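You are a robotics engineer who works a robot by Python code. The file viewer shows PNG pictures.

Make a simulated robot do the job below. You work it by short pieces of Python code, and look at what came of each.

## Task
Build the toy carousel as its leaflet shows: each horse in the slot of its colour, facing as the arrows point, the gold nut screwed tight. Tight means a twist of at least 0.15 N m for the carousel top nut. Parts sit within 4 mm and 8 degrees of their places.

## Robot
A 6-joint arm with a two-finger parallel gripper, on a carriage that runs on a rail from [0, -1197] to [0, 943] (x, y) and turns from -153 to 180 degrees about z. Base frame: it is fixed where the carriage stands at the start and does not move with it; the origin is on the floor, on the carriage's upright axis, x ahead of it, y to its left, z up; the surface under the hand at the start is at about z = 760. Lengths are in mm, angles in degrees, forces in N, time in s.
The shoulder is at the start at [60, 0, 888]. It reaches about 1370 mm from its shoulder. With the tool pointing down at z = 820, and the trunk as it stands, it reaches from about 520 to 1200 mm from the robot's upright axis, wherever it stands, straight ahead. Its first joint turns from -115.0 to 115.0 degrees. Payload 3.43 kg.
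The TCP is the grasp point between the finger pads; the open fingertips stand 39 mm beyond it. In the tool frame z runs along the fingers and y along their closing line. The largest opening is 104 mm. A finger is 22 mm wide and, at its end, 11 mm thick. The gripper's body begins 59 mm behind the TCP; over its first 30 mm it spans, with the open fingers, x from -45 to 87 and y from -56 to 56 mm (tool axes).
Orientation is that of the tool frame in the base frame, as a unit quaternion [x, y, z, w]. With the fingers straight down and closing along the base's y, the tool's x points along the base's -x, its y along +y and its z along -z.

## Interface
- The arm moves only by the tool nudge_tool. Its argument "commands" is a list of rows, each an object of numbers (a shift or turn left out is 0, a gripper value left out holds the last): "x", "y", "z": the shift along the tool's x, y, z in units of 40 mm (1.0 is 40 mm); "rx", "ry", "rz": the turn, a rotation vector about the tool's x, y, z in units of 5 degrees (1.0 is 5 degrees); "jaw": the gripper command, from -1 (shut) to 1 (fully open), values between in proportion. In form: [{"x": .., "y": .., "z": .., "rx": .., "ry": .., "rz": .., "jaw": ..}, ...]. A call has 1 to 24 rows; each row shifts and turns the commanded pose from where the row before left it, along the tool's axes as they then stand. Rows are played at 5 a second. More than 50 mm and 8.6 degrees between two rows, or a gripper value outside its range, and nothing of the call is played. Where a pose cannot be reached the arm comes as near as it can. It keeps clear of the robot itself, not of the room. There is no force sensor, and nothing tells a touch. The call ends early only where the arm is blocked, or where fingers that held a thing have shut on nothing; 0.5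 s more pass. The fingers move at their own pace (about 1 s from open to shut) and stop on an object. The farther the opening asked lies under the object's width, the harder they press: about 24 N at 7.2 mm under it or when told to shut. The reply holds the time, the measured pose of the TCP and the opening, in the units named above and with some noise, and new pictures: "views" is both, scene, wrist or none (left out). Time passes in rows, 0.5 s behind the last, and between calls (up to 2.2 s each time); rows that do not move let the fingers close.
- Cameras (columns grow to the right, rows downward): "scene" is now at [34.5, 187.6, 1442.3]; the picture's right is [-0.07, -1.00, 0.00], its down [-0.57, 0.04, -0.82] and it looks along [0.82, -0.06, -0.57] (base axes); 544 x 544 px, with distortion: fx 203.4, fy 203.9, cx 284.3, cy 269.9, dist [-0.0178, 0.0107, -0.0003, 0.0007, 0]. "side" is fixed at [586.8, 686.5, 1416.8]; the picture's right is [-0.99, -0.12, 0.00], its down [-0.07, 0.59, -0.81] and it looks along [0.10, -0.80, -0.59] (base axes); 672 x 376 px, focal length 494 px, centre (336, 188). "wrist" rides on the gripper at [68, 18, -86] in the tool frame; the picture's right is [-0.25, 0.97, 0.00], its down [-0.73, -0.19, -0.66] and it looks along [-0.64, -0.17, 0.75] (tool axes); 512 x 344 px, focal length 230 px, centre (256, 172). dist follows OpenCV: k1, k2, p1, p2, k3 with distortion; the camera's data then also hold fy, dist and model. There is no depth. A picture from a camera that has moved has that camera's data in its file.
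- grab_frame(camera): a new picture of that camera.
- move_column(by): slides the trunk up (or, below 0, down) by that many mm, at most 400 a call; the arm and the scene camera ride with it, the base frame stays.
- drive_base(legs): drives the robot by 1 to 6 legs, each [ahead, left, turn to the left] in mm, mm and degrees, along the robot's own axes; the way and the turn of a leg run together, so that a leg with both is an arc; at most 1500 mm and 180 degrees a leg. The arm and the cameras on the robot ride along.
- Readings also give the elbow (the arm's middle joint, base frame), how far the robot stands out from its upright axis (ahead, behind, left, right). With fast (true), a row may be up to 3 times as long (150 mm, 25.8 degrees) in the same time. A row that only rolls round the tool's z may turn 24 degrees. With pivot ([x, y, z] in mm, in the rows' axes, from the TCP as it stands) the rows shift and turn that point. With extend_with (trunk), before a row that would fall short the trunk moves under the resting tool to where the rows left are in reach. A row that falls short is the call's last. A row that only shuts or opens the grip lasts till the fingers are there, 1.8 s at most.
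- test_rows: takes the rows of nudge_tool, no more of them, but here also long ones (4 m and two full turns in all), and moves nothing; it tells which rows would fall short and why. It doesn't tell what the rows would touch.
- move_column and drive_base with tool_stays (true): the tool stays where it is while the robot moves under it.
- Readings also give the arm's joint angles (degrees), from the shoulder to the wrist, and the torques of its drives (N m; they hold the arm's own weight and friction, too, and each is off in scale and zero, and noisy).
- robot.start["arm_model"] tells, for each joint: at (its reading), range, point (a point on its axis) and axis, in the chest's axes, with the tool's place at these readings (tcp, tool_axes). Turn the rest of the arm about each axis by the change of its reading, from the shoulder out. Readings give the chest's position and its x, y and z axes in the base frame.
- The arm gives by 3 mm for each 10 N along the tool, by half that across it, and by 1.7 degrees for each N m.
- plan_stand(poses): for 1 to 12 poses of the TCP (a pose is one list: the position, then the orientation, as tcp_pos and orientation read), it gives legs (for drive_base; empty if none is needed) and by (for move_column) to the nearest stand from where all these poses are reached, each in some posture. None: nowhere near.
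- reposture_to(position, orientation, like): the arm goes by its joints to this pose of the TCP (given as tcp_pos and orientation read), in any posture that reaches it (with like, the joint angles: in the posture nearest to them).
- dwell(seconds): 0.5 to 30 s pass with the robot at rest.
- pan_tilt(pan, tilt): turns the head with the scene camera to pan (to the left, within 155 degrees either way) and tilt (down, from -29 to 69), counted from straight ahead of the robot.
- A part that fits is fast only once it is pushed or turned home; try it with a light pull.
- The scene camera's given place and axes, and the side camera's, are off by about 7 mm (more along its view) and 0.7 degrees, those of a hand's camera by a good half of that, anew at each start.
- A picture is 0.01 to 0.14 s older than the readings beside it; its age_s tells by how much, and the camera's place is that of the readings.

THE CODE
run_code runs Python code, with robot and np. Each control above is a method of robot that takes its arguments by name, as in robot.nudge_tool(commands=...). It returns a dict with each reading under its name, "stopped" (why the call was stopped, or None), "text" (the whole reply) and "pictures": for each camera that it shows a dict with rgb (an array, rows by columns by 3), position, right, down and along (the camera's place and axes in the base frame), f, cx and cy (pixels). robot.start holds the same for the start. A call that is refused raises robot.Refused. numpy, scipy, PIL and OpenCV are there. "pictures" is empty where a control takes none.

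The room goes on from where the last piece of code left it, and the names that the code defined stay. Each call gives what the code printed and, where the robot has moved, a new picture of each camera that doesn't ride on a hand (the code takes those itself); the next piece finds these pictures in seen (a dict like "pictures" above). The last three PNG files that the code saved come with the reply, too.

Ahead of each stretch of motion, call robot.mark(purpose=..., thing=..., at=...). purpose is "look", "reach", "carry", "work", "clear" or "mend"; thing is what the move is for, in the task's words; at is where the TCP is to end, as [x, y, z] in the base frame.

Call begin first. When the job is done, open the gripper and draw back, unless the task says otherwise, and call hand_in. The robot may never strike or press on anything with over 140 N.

Request:
begin()

```text
The code runs in /workdir/runs/start0.
time_s: 0.0
tcp_pos: [986.6, 65.3, 1079.3]
orientation: [-0.001, 1.0, 0.0, 0.0]
finger_gap: 104.3
joint angles: [-4.1, 39.7, 0.0, 68.0, 0.0, 72.2, 4.1]
joint torques: [-3.27, -63.29, 0.67, -19.29, 0.08, 0.17, 0.05]
elbow: [534.4, 33.3, 1390.2]
trunk travel left (down, up): [-503.0, 487.0]
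robot x, y, heading: [1.9, -2.7, -0.1]
stands out: [1038.0, 289.0, 1173.0, 1427.0]
chest position: [-0.6, -0.3, 887.4]
chest axes: [[1.0, 0.0, 0.0], [0.0, 1.0, 0.0], [0.0, 0.0, 1.0]]
head pan, tilt: [-4.3, 35.0]
at 0 s; pictures: scene, side
```

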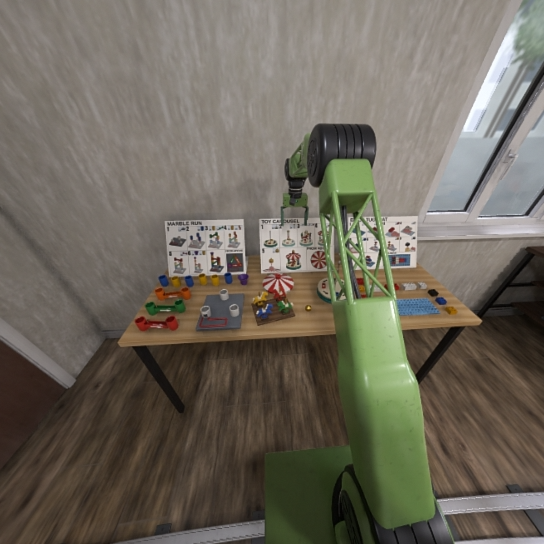

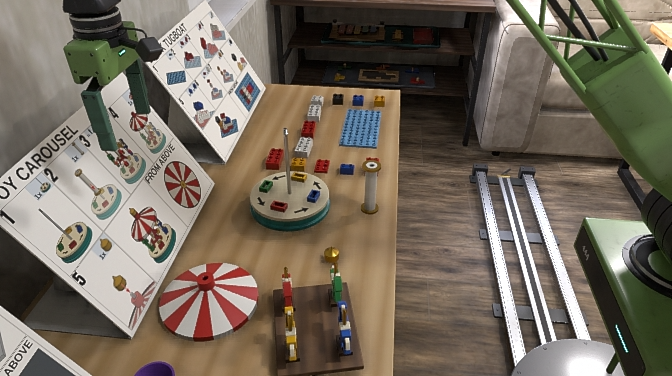

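```python
import cv2, json
from PIL import Image
print({k:v for k,v in robot.start.items() if k not in('pictures',)})
P={}
for c in ['scene','side','wrist']:
    r=robot.grab_frame(camera=c)
    P[c]=r['pictures'][c]
    print(c,{k:v for k,v in P[c].items() if k!='rgb'})
def sv(img,name,box=None,s=3):
    if box: img=img[box[1]:box[3],box[0]:box[2]]
    Image.fromarray(cv2.resize(np.ascontiguousarray(img),None,fx=s,fy=s,interpolation=cv2.INTER_CUBIC)).save(name)
sv(P['wrist']['rgb'],'w.png',s=2.5)
sv(P['side']['rgb'],'s.png',(0,60,230,345),s=4.5)
sv(P['side']['rgb'],'s2.png',(150,110,410,376),s=4.5)
```

```text
{'stopped': None, 'text': 'time_s: 0.0\ntcp_pos: [986.6, 65.3, 1079.3]\norientation: [-0.001, 1.0, 0.0, 0.0]\nfinger_gap: 104.3\njoint angles: [-4.1, 39.7, 0.0, 68.0, 0.0, 72.2, 4.1]\njoint torques: [-3.27, -63.29, 0.67, -19.29, 0.08, 0.17, 0.05]\nelbow: [534.4, 33.3, 1390.2]\ntrunk travel left (down, up): [-503.0, 487.0]\nrobot x, y, heading: [1.9, -2.7, -0.1]\nstands out: [1038.0, 289.0, 1173.0, 1427.0]\nchest position: [-0.6, -0.3, 887.4]\nchest axes: [[1.0, 0.0, 0.0], [0.0, 1.0, 0.0], [0.0, 0.0, 1.0]]\nhead pan, tilt: [-4.3, 35.0]', 'time_s': 0.0, 'tcp_pos': [986.6, 65.3, 1079.3], 'orientation': [-0.001, 1.0, 0.0, 0.0], 'finger_gap': 104.3, 'joint angles': [-4.1, 39.7, 0.0, 68.0, 0.0, 72.2, 4.1], 'joint torques': [-3.27, -63.29, 0.67, -19.29, 0.08, 0.17, 0.05], 'elbow': [534.4, 33.3, 1390.2], 'trunk travel left (down, up)': [-503.0, 487.0], 'robot x, y, heading': [1.9, -2.7, -0.1], 'stands out': [1038.0, 289.0, 1173.0, 1427.0], 'chest position': [-0.6, -0.3, 887.4], 'chest axes': [[1.0, 0.0, 0.0], [0.0, 1.0, 0.0], [0.0, 0.0, 1.0]], 'head pan, tilt': [-4.3, 35.0], 'arm_model': {'at': [-4.09, 39.72, 0.0, 68.04, 0.0, 72.25, 4.09], 'range': [[-112.0, 112.0], [-18.0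, 155.0], [0.0, 0.0], [2.0, 147.0], [-164.0, 164.0], [-115.0, 115.0], [-172.0, 172.0]], 'point': [[60.0, 0.0, -100.0], [60.0, 0.0, 0.0], [191.9, 9.4, 159.2], [535.4, 34.0, 501.1], [689.3, 45.0, 500.4], [986.5, 66.2, 405.0], [986.5, 66.2, 335.0]], 'axis': [[0.0, 0.0, -1.0], [-0.0713, 0.9975, 0.0], [0.0, 0.0, 0.0], [-0.0713, 0.9975, 0.0], [0.95, 0.0679, -0.3049], [-0.0713, 0.9975, -0.0001], [0.0, -0.0001, -1.0]], 'slides': [False, False, False, False, False, False, False], 'tcp': [986.5, 66.2, 190.6], 'tool_axes': [[-1.0, 0.0, 0.0], [0.0, 1.0, -0.0001], [0.0, -0.0001, -1.0]]}}
scene {'position': array([  34.5,  187.6, 1442.3]), 'right': array([-0.0744, -0.9972,  0.    ]), 'down': array([-0.5719,  0.0427, -0.8192]), 'along': array([ 0.817 , -0.0609, -0.5735]), 'f': 203.4, 'cx': 284.3, 'cy': 269.9, 'fy': 203.9, 'dist': array([-0.0178,  0.0107, -0.0003,  0.0007,  0.    ]), 'model': 'radial', 'age_s': 0.044}
side {'position': array([ 586.8,  686.5, 1416.8]), 'right': array([-0.9928, -0.1199,  0.    ]), 'down': array([-0.0708,  0.5863, -0.807 ]), 'along': array([ 0.0968, -0.8012, -0.5905]), 'f': 494.1, 'cx': 336.0, 'cy': 188.0, 'age_s': 0.042}
wrist {'position': array([ 918.1,   86.4, 1165.9]), 'right': array([0.2521, 0.9677, 0.0014]), 'down': array([ 0.7294, -0.191 ,  0.6569]), 'along': array([ 0.636 , -0.1645, -0.754 ]), 'f': 229.9, 'cx': 256.0, 'cy': 172.0, 'age_s': 0.029}
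at 0 s; pictures: w.png, s.png, s2.png
```

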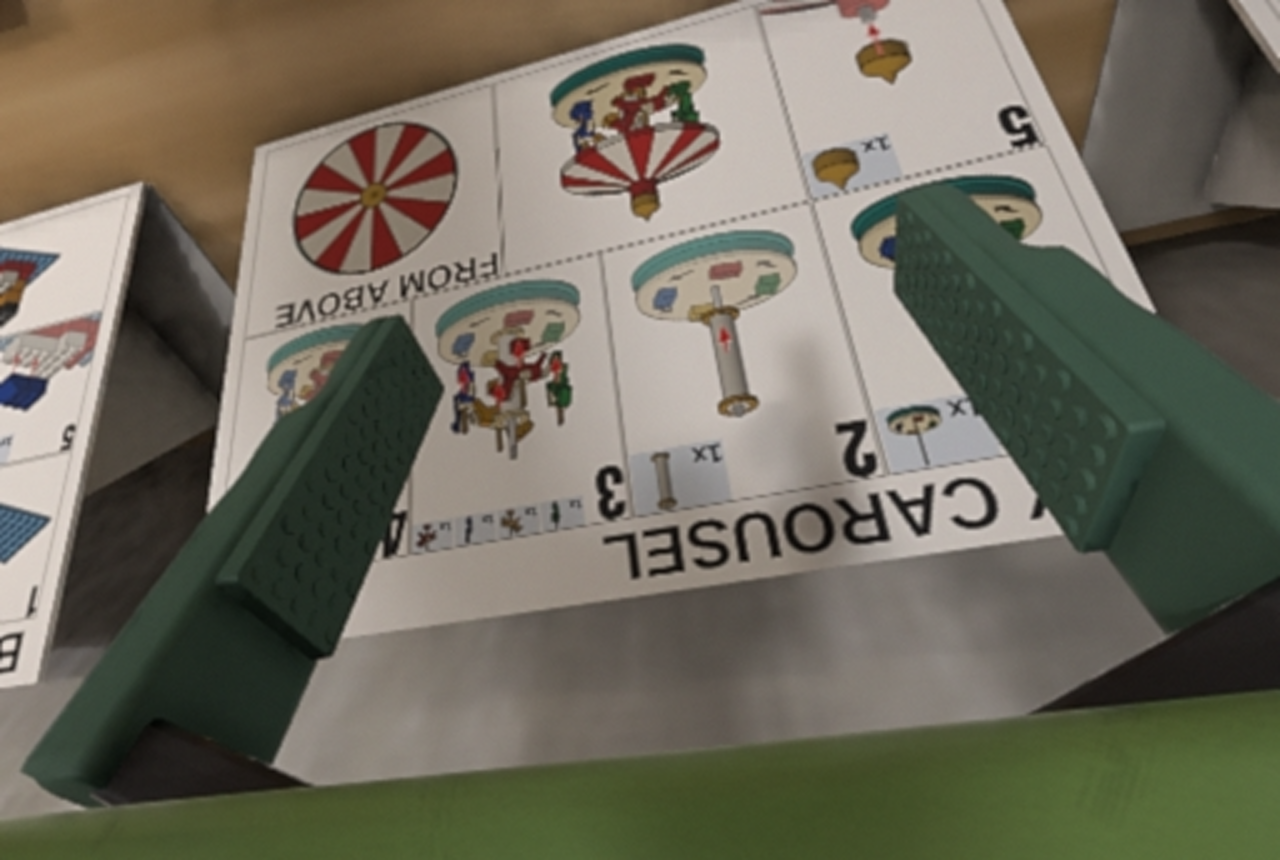

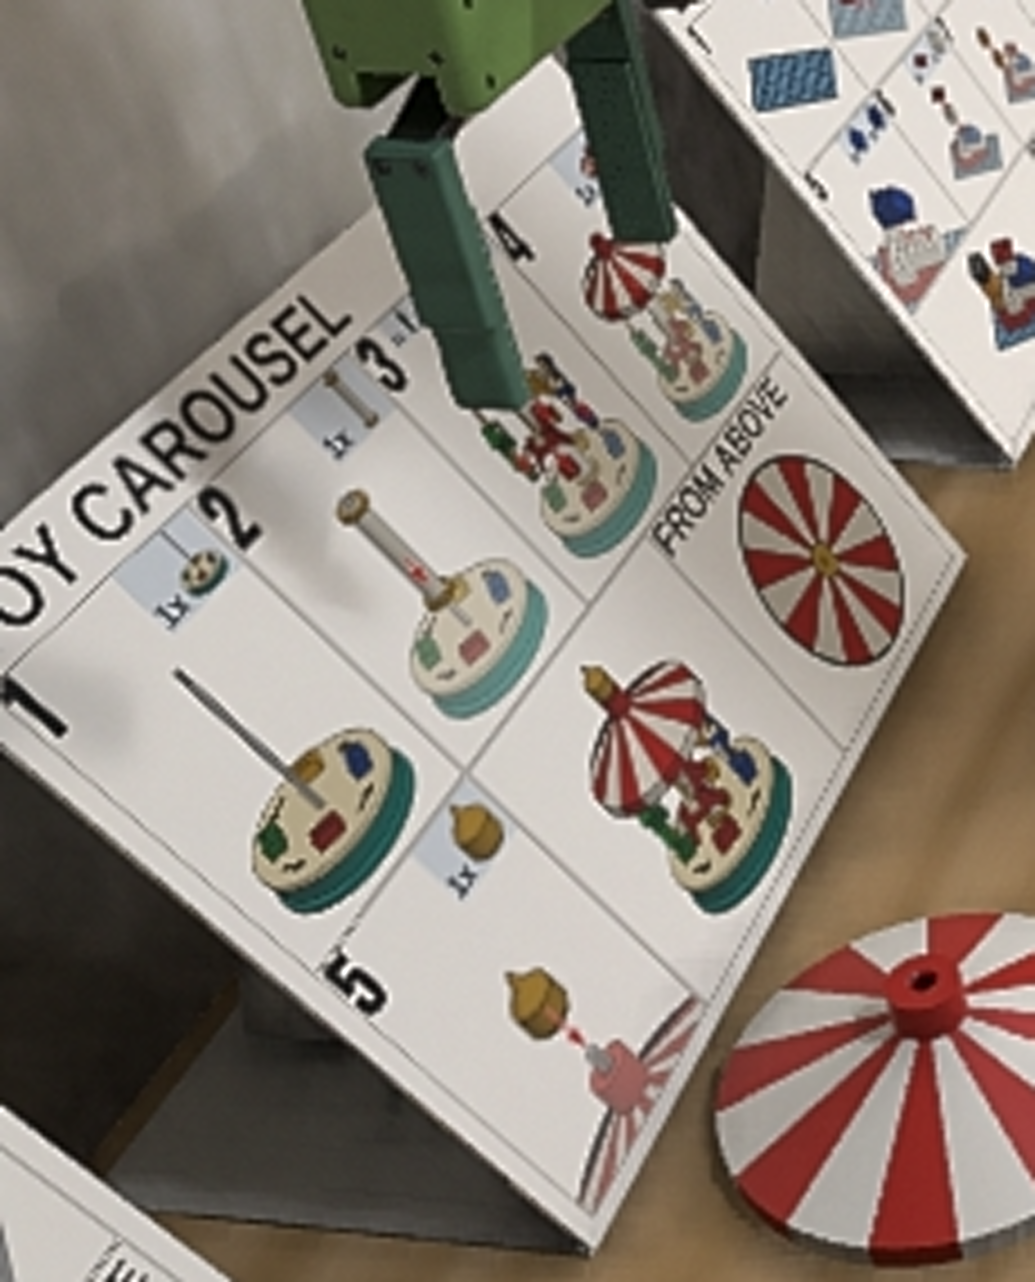

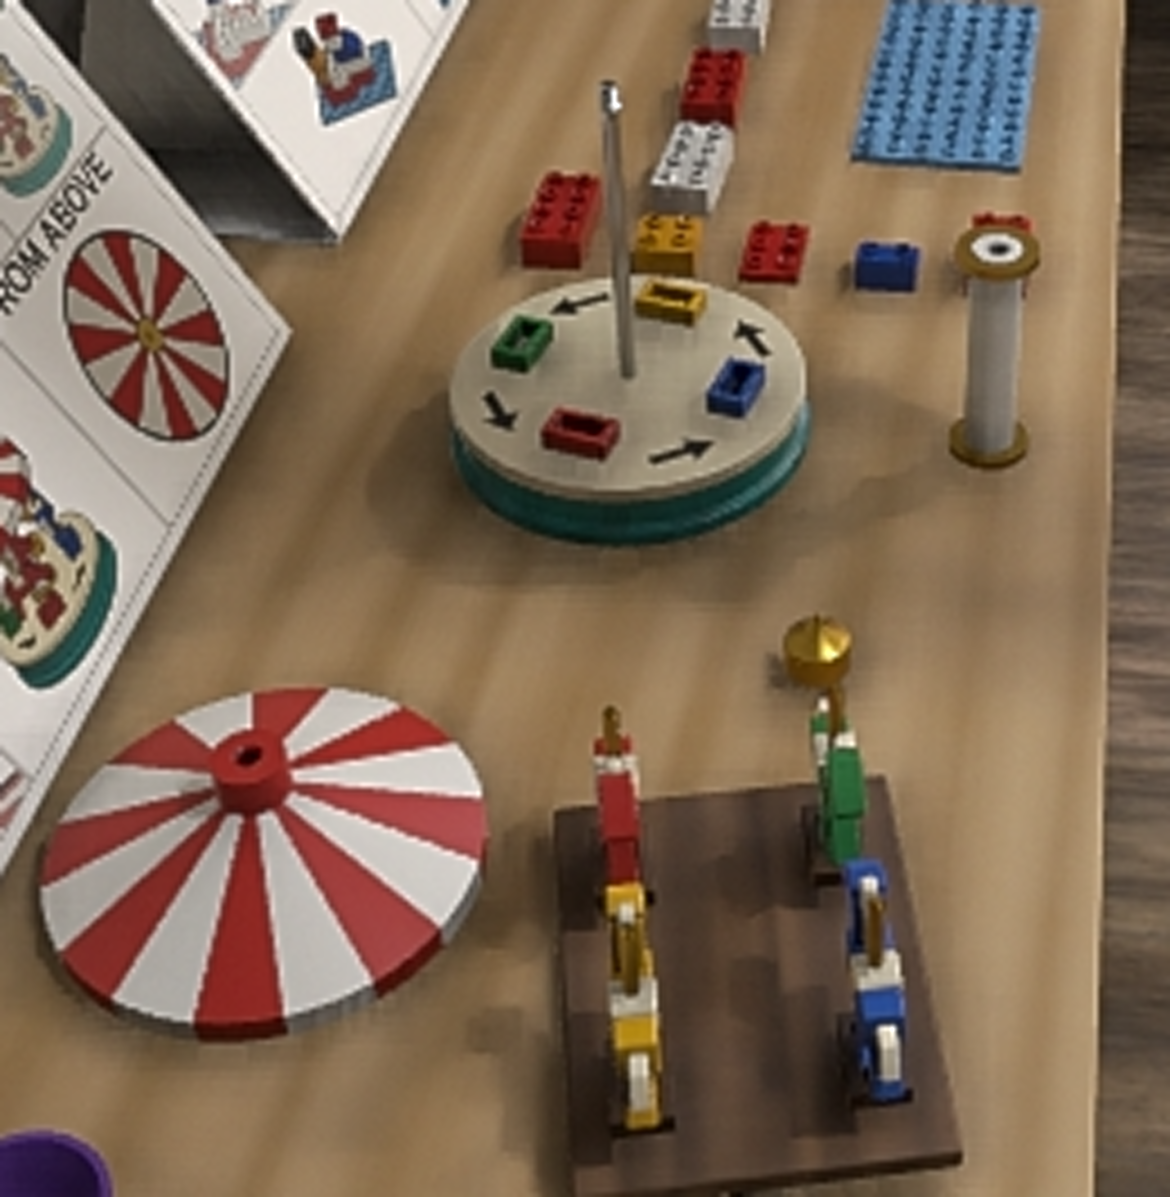

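```python
from scipy.spatial.transform import Rotation as Rot
def grab(c,n=6):
    ims=[];ps=[]
    for i in range(n):
        r=robot.grab_frame(camera=c); p=r['pictures'][c]; ims.append(p['rgb'].astype(float)); ps.append(p)
    p=dict(ps[-1]); p['rgb']=np.clip(np.mean(ims,0)+.5,0,255).astype(np.uint8)
    for k in ['position','right','down','along']: p[k]=np.mean([q[k] for q in ps],0)
    p['reply']={k:v for k,v in r.items() if k!='pictures'}
    return p
for c in ['scene','side','wrist']: P[c]=grab(c)
print(P['wrist']['reply'])
def ray(p,u,v):
    if 'dist' in p:
        K=np.array([[p['f'],0,p['cx']],[0,p['fy'],p['cy']],[0,0,1]])
        x,y=cv2.undistortPoints(np.array([[[u,v]]],float),K,np.array(p['dist']))[0,0]
    else: x,y=(u-p['cx'])/p['f'],(v-p['cy'])/p['f']
    d=p['right']*x+p['down']*y+p['along']; return np.array(p['position']),d/np.linalg.norm(d)
def onz(p,u,v,z):
    o,d=ray(p,u,v); return o+d*(z-o[2])/d[2]
def proj(p,X):
    X=np.atleast_2d(np.array(X,float))-p['position']
    x=X@p['right']/(X@p['along']); y=X@p['down']/(X@p['along'])
    if 'dist' in p:
        k1,k2,p1,p2,k3=p['dist']; r2=x*x+y*y; k=1+k1*r2+k2*r2*r2+k3*r2**3
        x,y=x*k+2*p1*x*y+p2*(r2+2*x*x),y*k+p1*(r2+2*y*y)+2*p2*x*y
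    return np.stack([x*p['f']+p['cx'],y*p.get('fy',p['f'])+p['cy']],1)
def tri(obs):
    A=np.zeros((3,3));b=np.zeros(3)
    for p,u,v in obs:
        o,d=ray(p,u,v);M=np.eye(3)-np.outer(d,d);A+=M;b+=M@o
    X=np.linalg.solve(A,b)
    return X,[np.round(proj(p,X)[0]-[u,v],1) for p,u,v in obs]
def zoom(p,name,box,s=8,step=10,gam=1.0,pts=None):
    img=p['rgb'] if isinstance(p,dict) else p
    x0,y0,x1,y1=box
    im=img[y0:y1,x0:x1]
    if gam!=1: im=(255*(im/255.)**gam).astype(np.uint8)
    im=cv2.resize(np.ascontiguousarray(im),None,fx=s,fy=s,interpolation=cv2.INTER_CUBIC)
    for x in range(-(-x0//step)*step,x1,step):
        X=int((x-x0+.5)*s); cv2.line(im,(X,0),(X,8),(0,255,255),1); cv2.putText(im,str(x),(X-12,20),0,.38,(0,255,255),1)
    for y in range(-(-y0//step)*step,y1,step):
        Y=int((y-y0+.5)*s); cv2.line(im,(0,Y),(8,Y),(0,255,255),1); cv2.putText(im,str(y),(10,Y+4),0,.38,(0,255,255),1)
    if pts is not None:
        for u,v in pts: cv2.circle(im,(int((u-x0+.5)*s),int((v-y0+.5)*s)),1,(255,0,255),-1)
    Image.fromarray(im).save(name)
zoom(P['scene'],'a.png',(240,210,360,335),s=9)
zoom(P['side'],'b.png',(240,120,390,240),s=8)
w=np.rot90(P['wrist']['rgb'],2)
sv(w,'c.png',(130,100,420,344),s=4.5)
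```

```text
{'stopped': None, 'text': 'taken', 'taken': ''}
at 0 s; pictures: a.png, b.png, c.png
```

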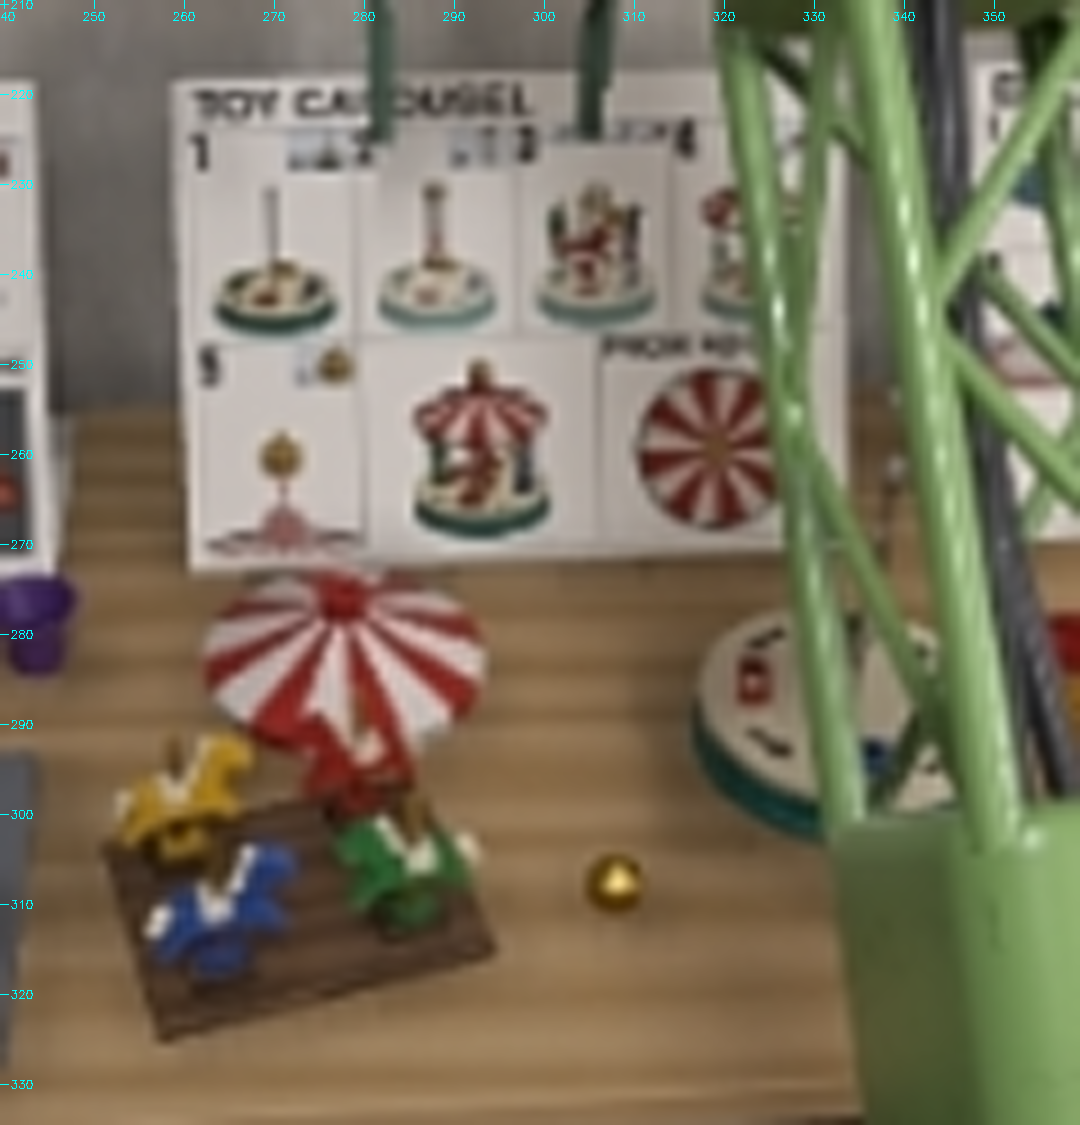

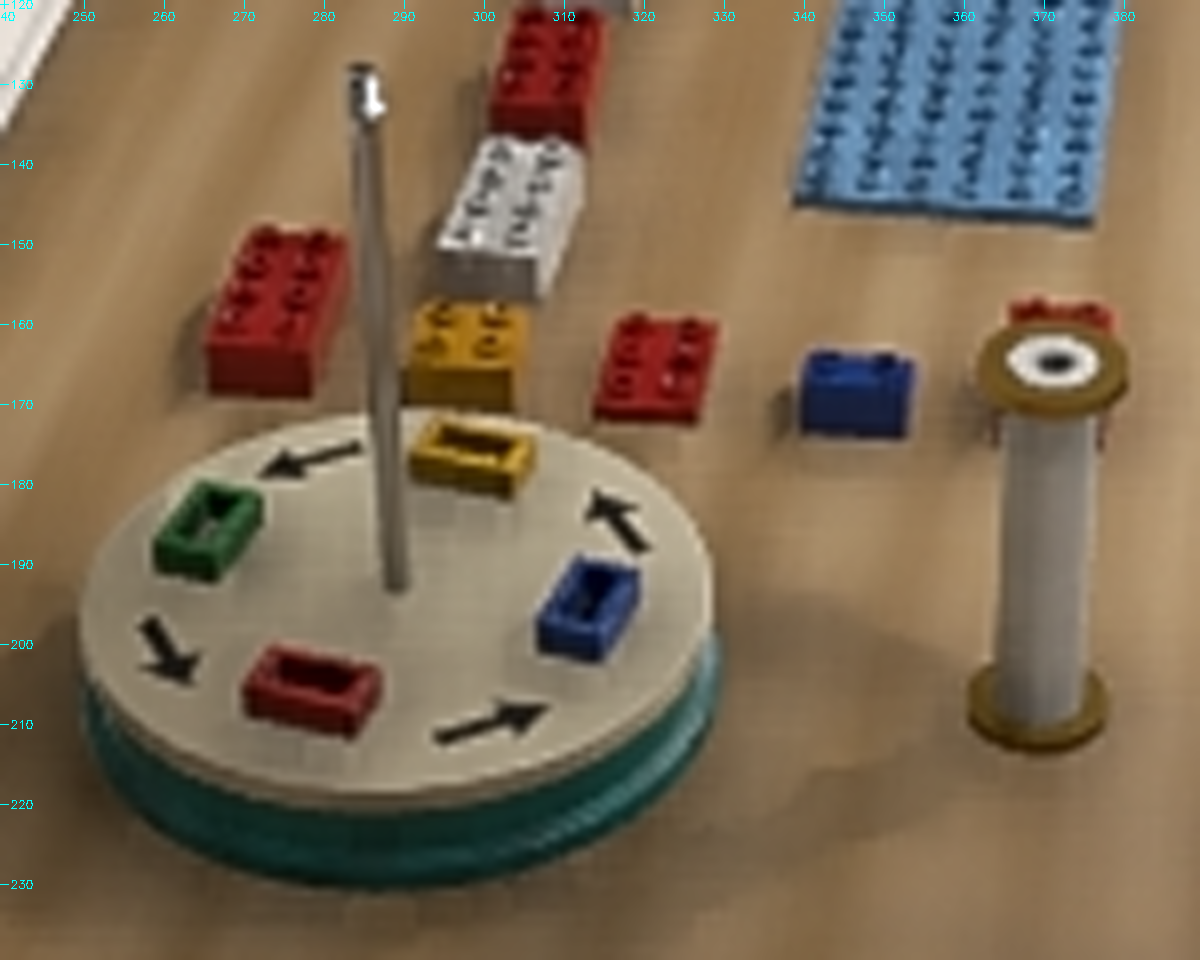

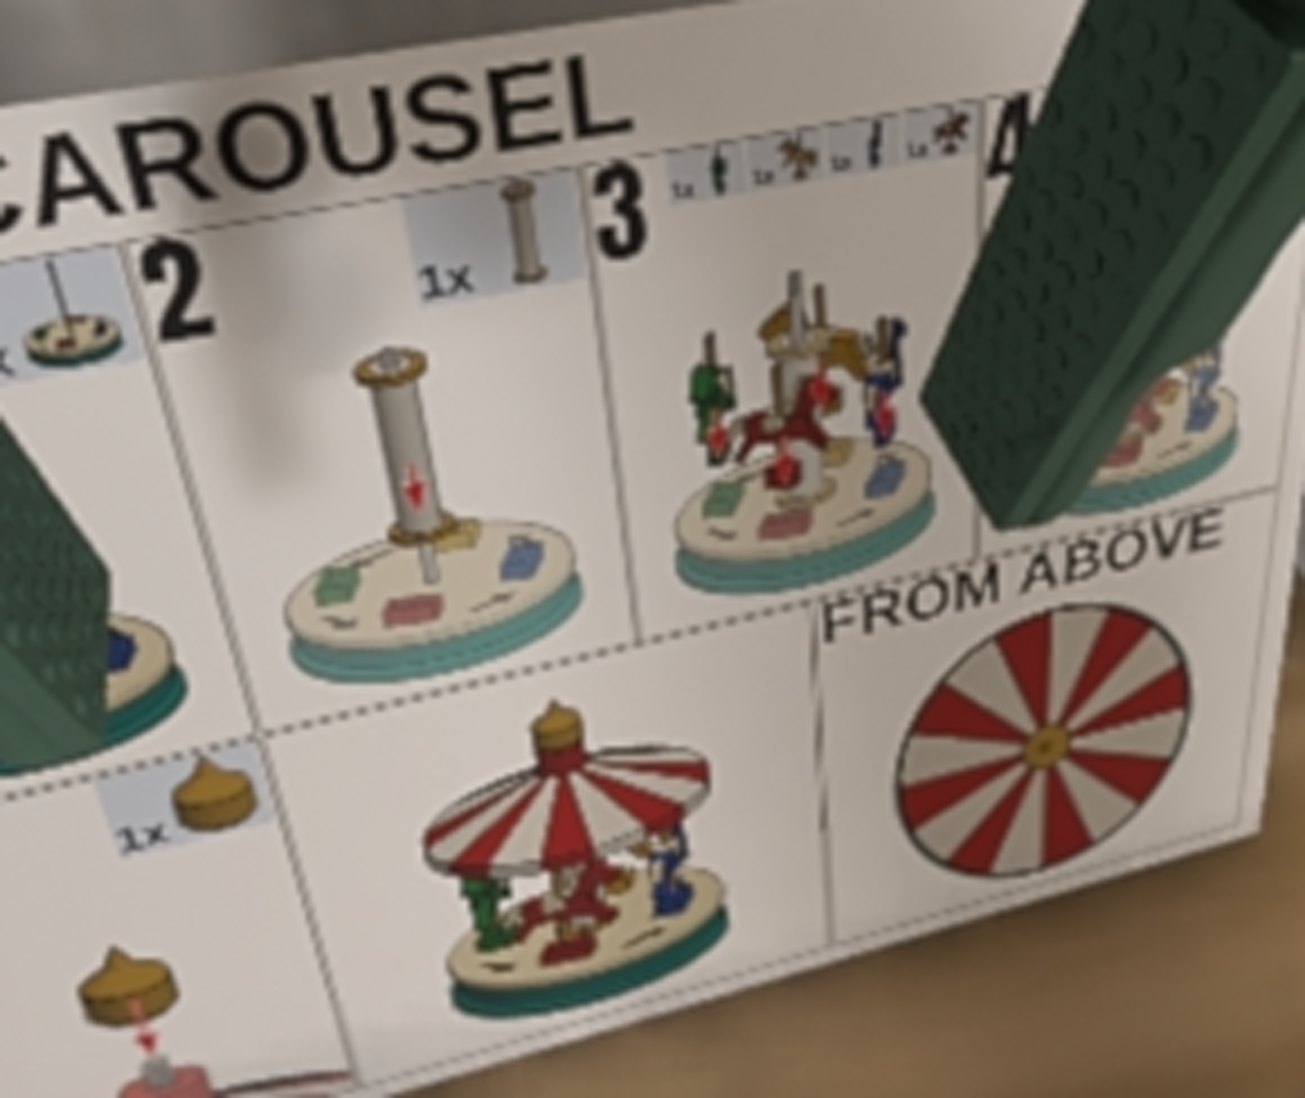

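```python
S=P['side'];C=P['scene']
print('nut tip',tri([(S,331.5,247.5),(C,308.2,306.8)]))
print('canopy hole',tri([(S,205.0,277.5),(C,277.5,275.0)]))
print('rod top',tri([(S,284.8,127.8),(C,339.2,260.5)]))
print('red slot',tri([(S,278.8,203.5),(C,323.4,284.7)]))
print('tray corners',tri([(S,346.2,282),(C,294.7,314.8)]),tri([(S,363,366),(C,257.3,324)]))
print('leaflet corner',tri([(S,131.5,338.5),(C,260.8,273.3)]))
for z in [755,760,765]:
    print(z,'col bottom',onz(S,369.2,208,z+1),'nut',onz(S,331.5,257.5,z),'base',onz(S,289,230.3,z))
zoom(P['side'],'a.png',(265,240,375,376),s=9)
zoom(P['side'],'b.png',(150,250,270,350),s=9)
zoom(P['side'],'c.png',(0,0,220,180),s=5)
```

```text
nut tip (array([672.13141539,  31.60685653, 794.36074171]), [array([1.1, 2.1]), array([ 0.5, -0.9])])
canopy hole (array([862.24156433, 160.24397141, 831.93066099]), [array([0. , 0.1]), array([ 0. , -0.1])])
rod top (array([ 780.25299939, -113.53766613,  958.05526291]), [array([0.2, 0.4]), array([ 0.1, -0.2])])
red slot (array([789.73435412, -60.61517676, 816.34709417]), [array([0.4, 0.8]), array([ 0.2, -0.4])])
tray corners (array([639.48524428,  96.49994306, 780.45858193]), [array([0.5, 0.9]), array([ 0.2, -0.4])]) (array([598.78473033, 256.74774052, 781.25658391]), [array([0.2, 0.3]), array([ 0.1, -0.1])])
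leaflet corner (array([957.39098665, 249.67130035, 778.66568587]), [array([0.1, 0.2]), array([ 0. , -0.1])])
755 col bottom [ 615.66928898 -146.46420476  756.        ] nut [676.93404497  11.89032088 755.        ] base [772.59753019 -55.58253193 755.        ]
760 col bottom [ 615.45084702 -140.16150951  761.        ] nut [676.2530685   16.98709996 760.        ] base [771.19380149 -49.97598515 760.        ]
765 col bottom [ 615.23240507 -133.85881426  766.        ] nut [675.57209204  22.08387904 765.        ] base [769.79007279 -44.36943837 765.        ]
at 0 s; pictures: a.png, b.png, c.png
```

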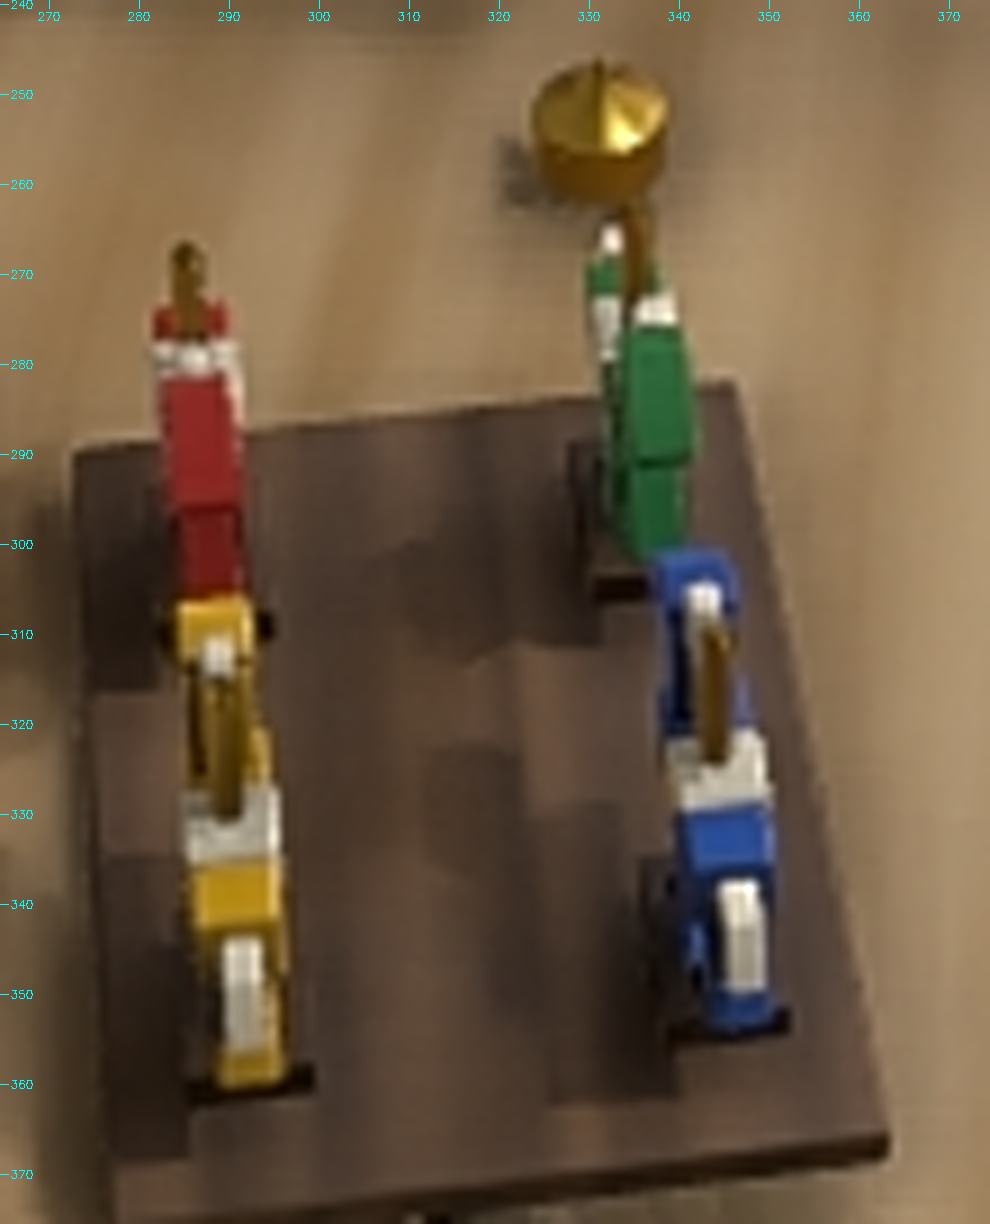

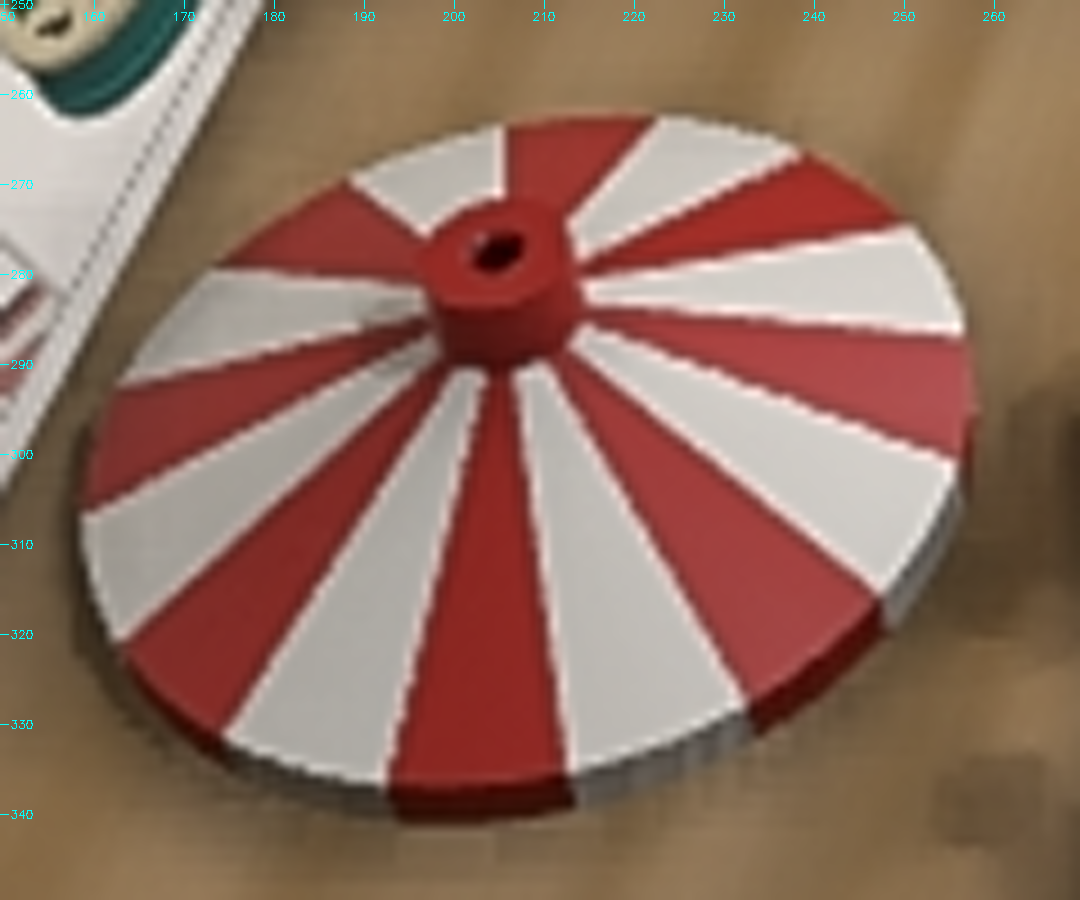

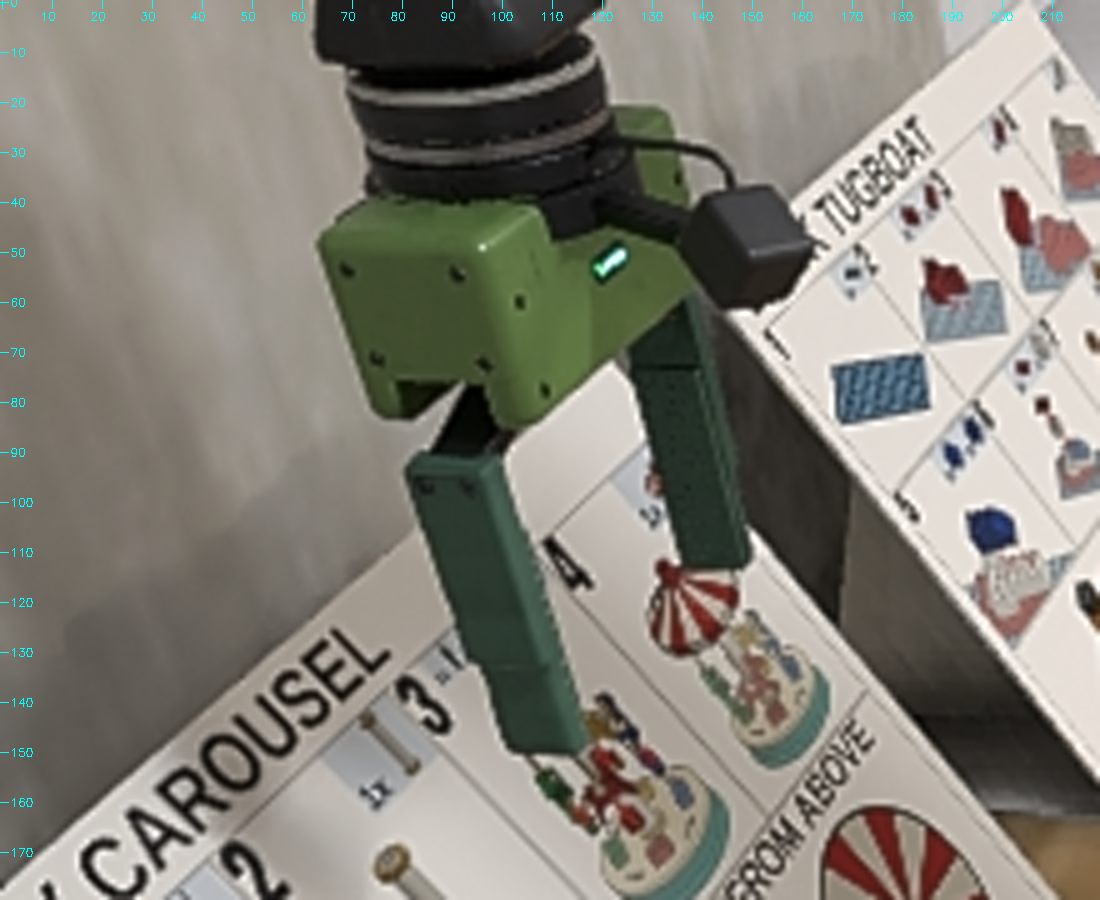

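```python
W=P['wrist']
print({k:v for k,v in W.items() if k!='rgb'})
for i in range(4):
    q=robot.grab_frame(camera='wrist')['pictures']['wrist']; print(q['position'],q['right'],q['along'])
R0=Rot.from_quat([0,1,0,0]).as_matrix(); T0=np.array([986.5,66.0,1078.9])
tips=np.array([[sx*11,sy*yy,39] for sx in(-1,1) for sy in(-1,1) for yy in (52,63)])
Xw=tips@R0.T+T0
zoom(W,'a.png',(0,100,200,344),s=5,pts=proj(W,Xw))
zoom(W,'b.png',(330,50,512,300),s=5,pts=proj(W,Xw))
print(proj(W,Xw),proj(S,Xw),proj(C,Xw))
zoom(C,'c.png',(260,130,340,235),s=10,pts=proj(C,Xw))
```

```text
{'position': array([ 918.1,   86.4, 1165.9]), 'right': array([0.2521, 0.9677, 0.0014]), 'down': array([ 0.7294, -0.191 ,  0.6569]), 'along': array([ 0.636 , -0.1645, -0.754 ]), 'f': 229.9, 'cx': 256.0, 'cy': 172.0, 'age_s': 0.029, 'reply': {'stopped': None, 'text': 'taken', 'taken': ''}}
[ 918.1   86.4 1165.9] [0.2521 0.9677 0.0014] [ 0.636  -0.1645 -0.754 ]
[ 918.1   86.4 1165.9] [0.2521 0.9677 0.0014] [ 0.636  -0.1645 -0.754 ]
[ 918.1   86.4 1165.9] [0.2521 0.9677 0.0014] [ 0.636  -0.1645 -0.754 ]
[ 918.1   86.4 1165.9] [0.2521 0.9677 0.0014] [ 0.636  -0.1645 -0.754 ]
[[182.65219033 155.89562857]
 [168.11589491 159.11228032]
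 [338.61677009 121.38313938]
 [357.36630762 117.23416394]
 [166.60595742 128.60176282]
 [150.86910738 132.46838934]
 [337.67388783  86.56947582]
 [358.51685292  81.44825007]] [[134.25156169 114.47852125]
 [137.25145254 111.34414831]
 [102.24827314 147.91648504]
 [ 98.42340769 151.91281536]
 [147.22075685 115.24578594]
 [150.0870617  112.09477903]
 [116.63223277 148.87258268]
 [112.97518582 152.8928739 ]] [[304.36735197 224.61197252]
 [306.52118479 224.54936731]
 [283.8608454  225.21563427]
 [281.67713637 225.28074314]
 [305.05420893 226.34199401]
 [307.24595703 226.27713664]
 [284.18375227 226.96714771]
 [281.96099028 227.03455097]]
at 0 s; pictures: a.png, b.png, c.png
```

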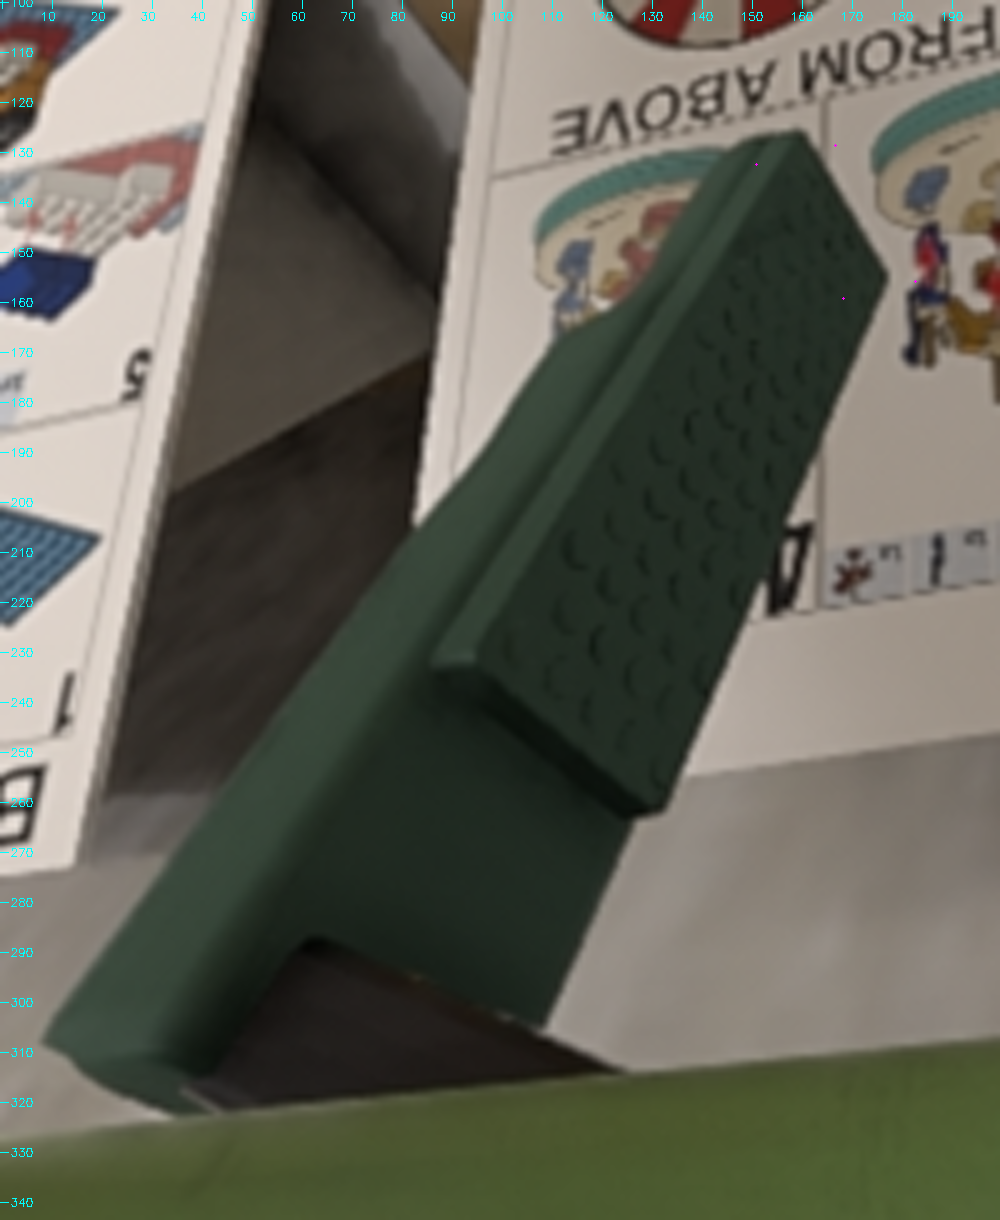

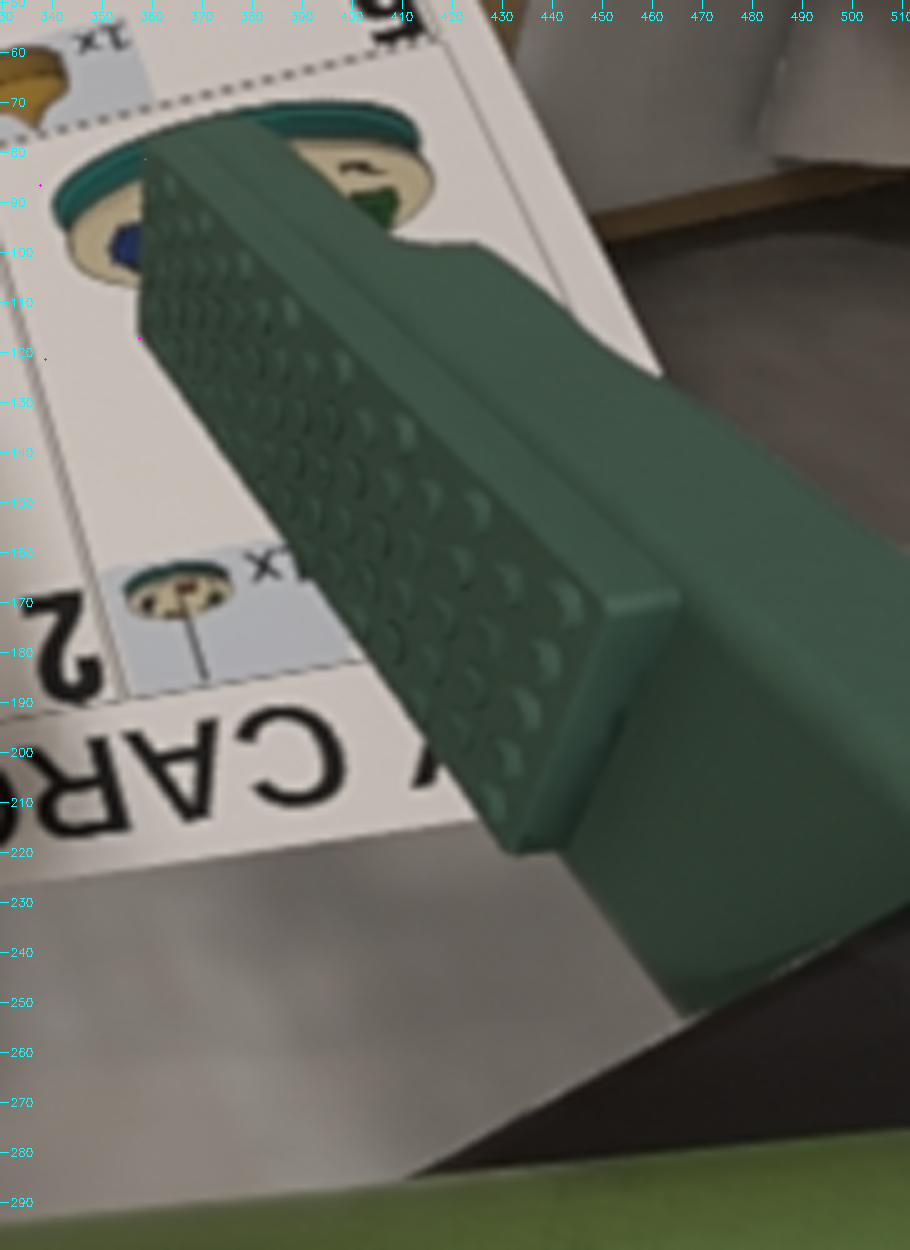

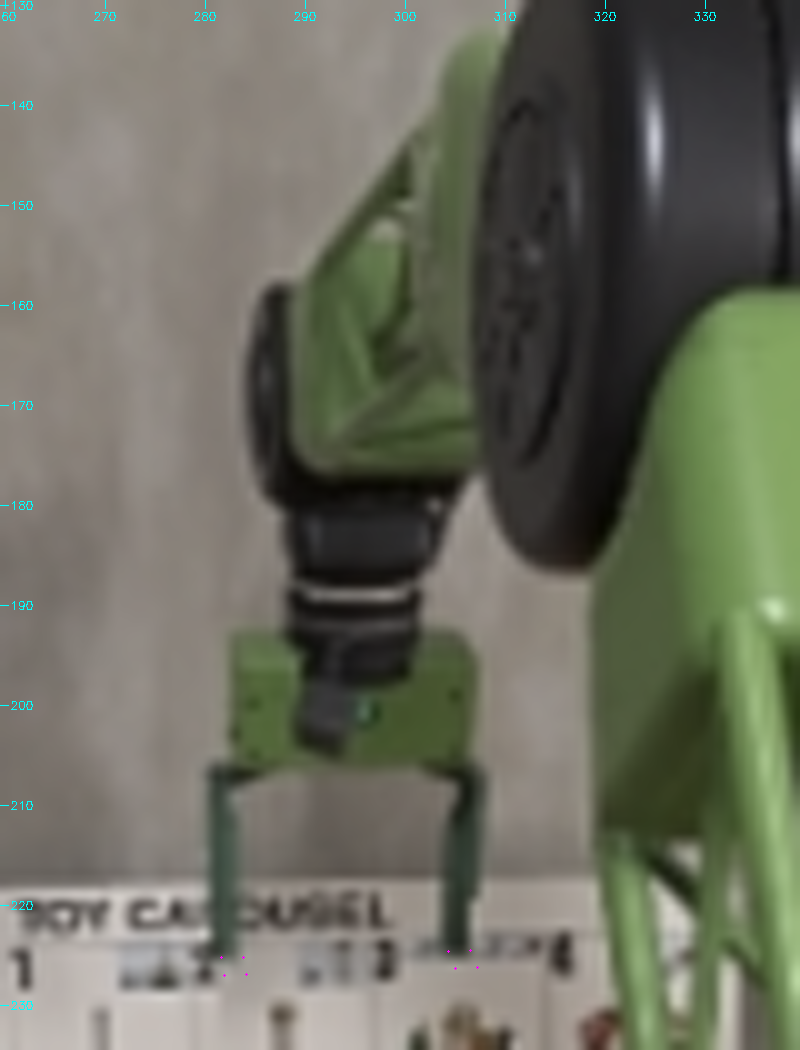

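```python
from scipy.optimize import least_squares
Rq=Rot.from_quat(robot.start['orientation']).as_matrix(); Tq=np.array(robot.start['tcp_pos'])
Rc=np.stack([W['right'],W['down'],W['along']],1)
print(Rq.T@(W['position']-Tq)); print(Rq.T@Rc)
for k in robot.start['pictures']: print(k)
Mn_t=Rq.T@(W['position']-Tq); Mn_R=Rot.from_matrix(Rq.T@Rc).as_matrix()
def mkcam(R,t,base):
    p=dict(base); p['position']=np.array(t,float); p['right'],p['down'],p['along']=R[:,0],R[:,1],R[:,2]; return p
pad_px=np.array([[160.5,126],[177.5,155],[94.5,232],[132.5,262],[358.5,77.5],[357.5,116],[450.5,170.5],[432,220.5]])
def padpts(w,zt,zb,g=52):
    return np.array([[sx*w/2,sy*g,z] for sy in(-1,1) for z in (zt,zb) for sx in(1,-1)])
def res(x):
    c=mkcam(Rot.from_rotvec(np.radians(x[3:6])).as_matrix()@Mn_R,Mn_t+x[:3],W)
    return (proj(c,padpts(x[6],39,x[7]))-pad_px).ravel()
s=least_squares(res,[0,0,0,0,0,0,22,-20]); print(s.x.round(2),s.fun.round(1))
zoom(S,'a.png',(50,0,180,165),s=7,pts=proj(S,Xw))
```

```text
[ 68.45766304  21.23695766 -86.6       ]
[[-0.25403489 -0.72901654 -0.63566973]
 [ 0.96719387 -0.19245842 -0.16577167]
 [-0.0014     -0.6569      0.754     ]]
scene
wrist
side
[ -9.96  -7.06  14.19   0.     0.19  -0.31  20.52 -28.87] [-0.   0.   0.4  0.2  0.1 -0.3 -0.4  0.4  0.2 -0.1 -0.1 -0.1  0.3  0.3
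 -0.5 -0.4]
at 0 s; pictures: a.png
```

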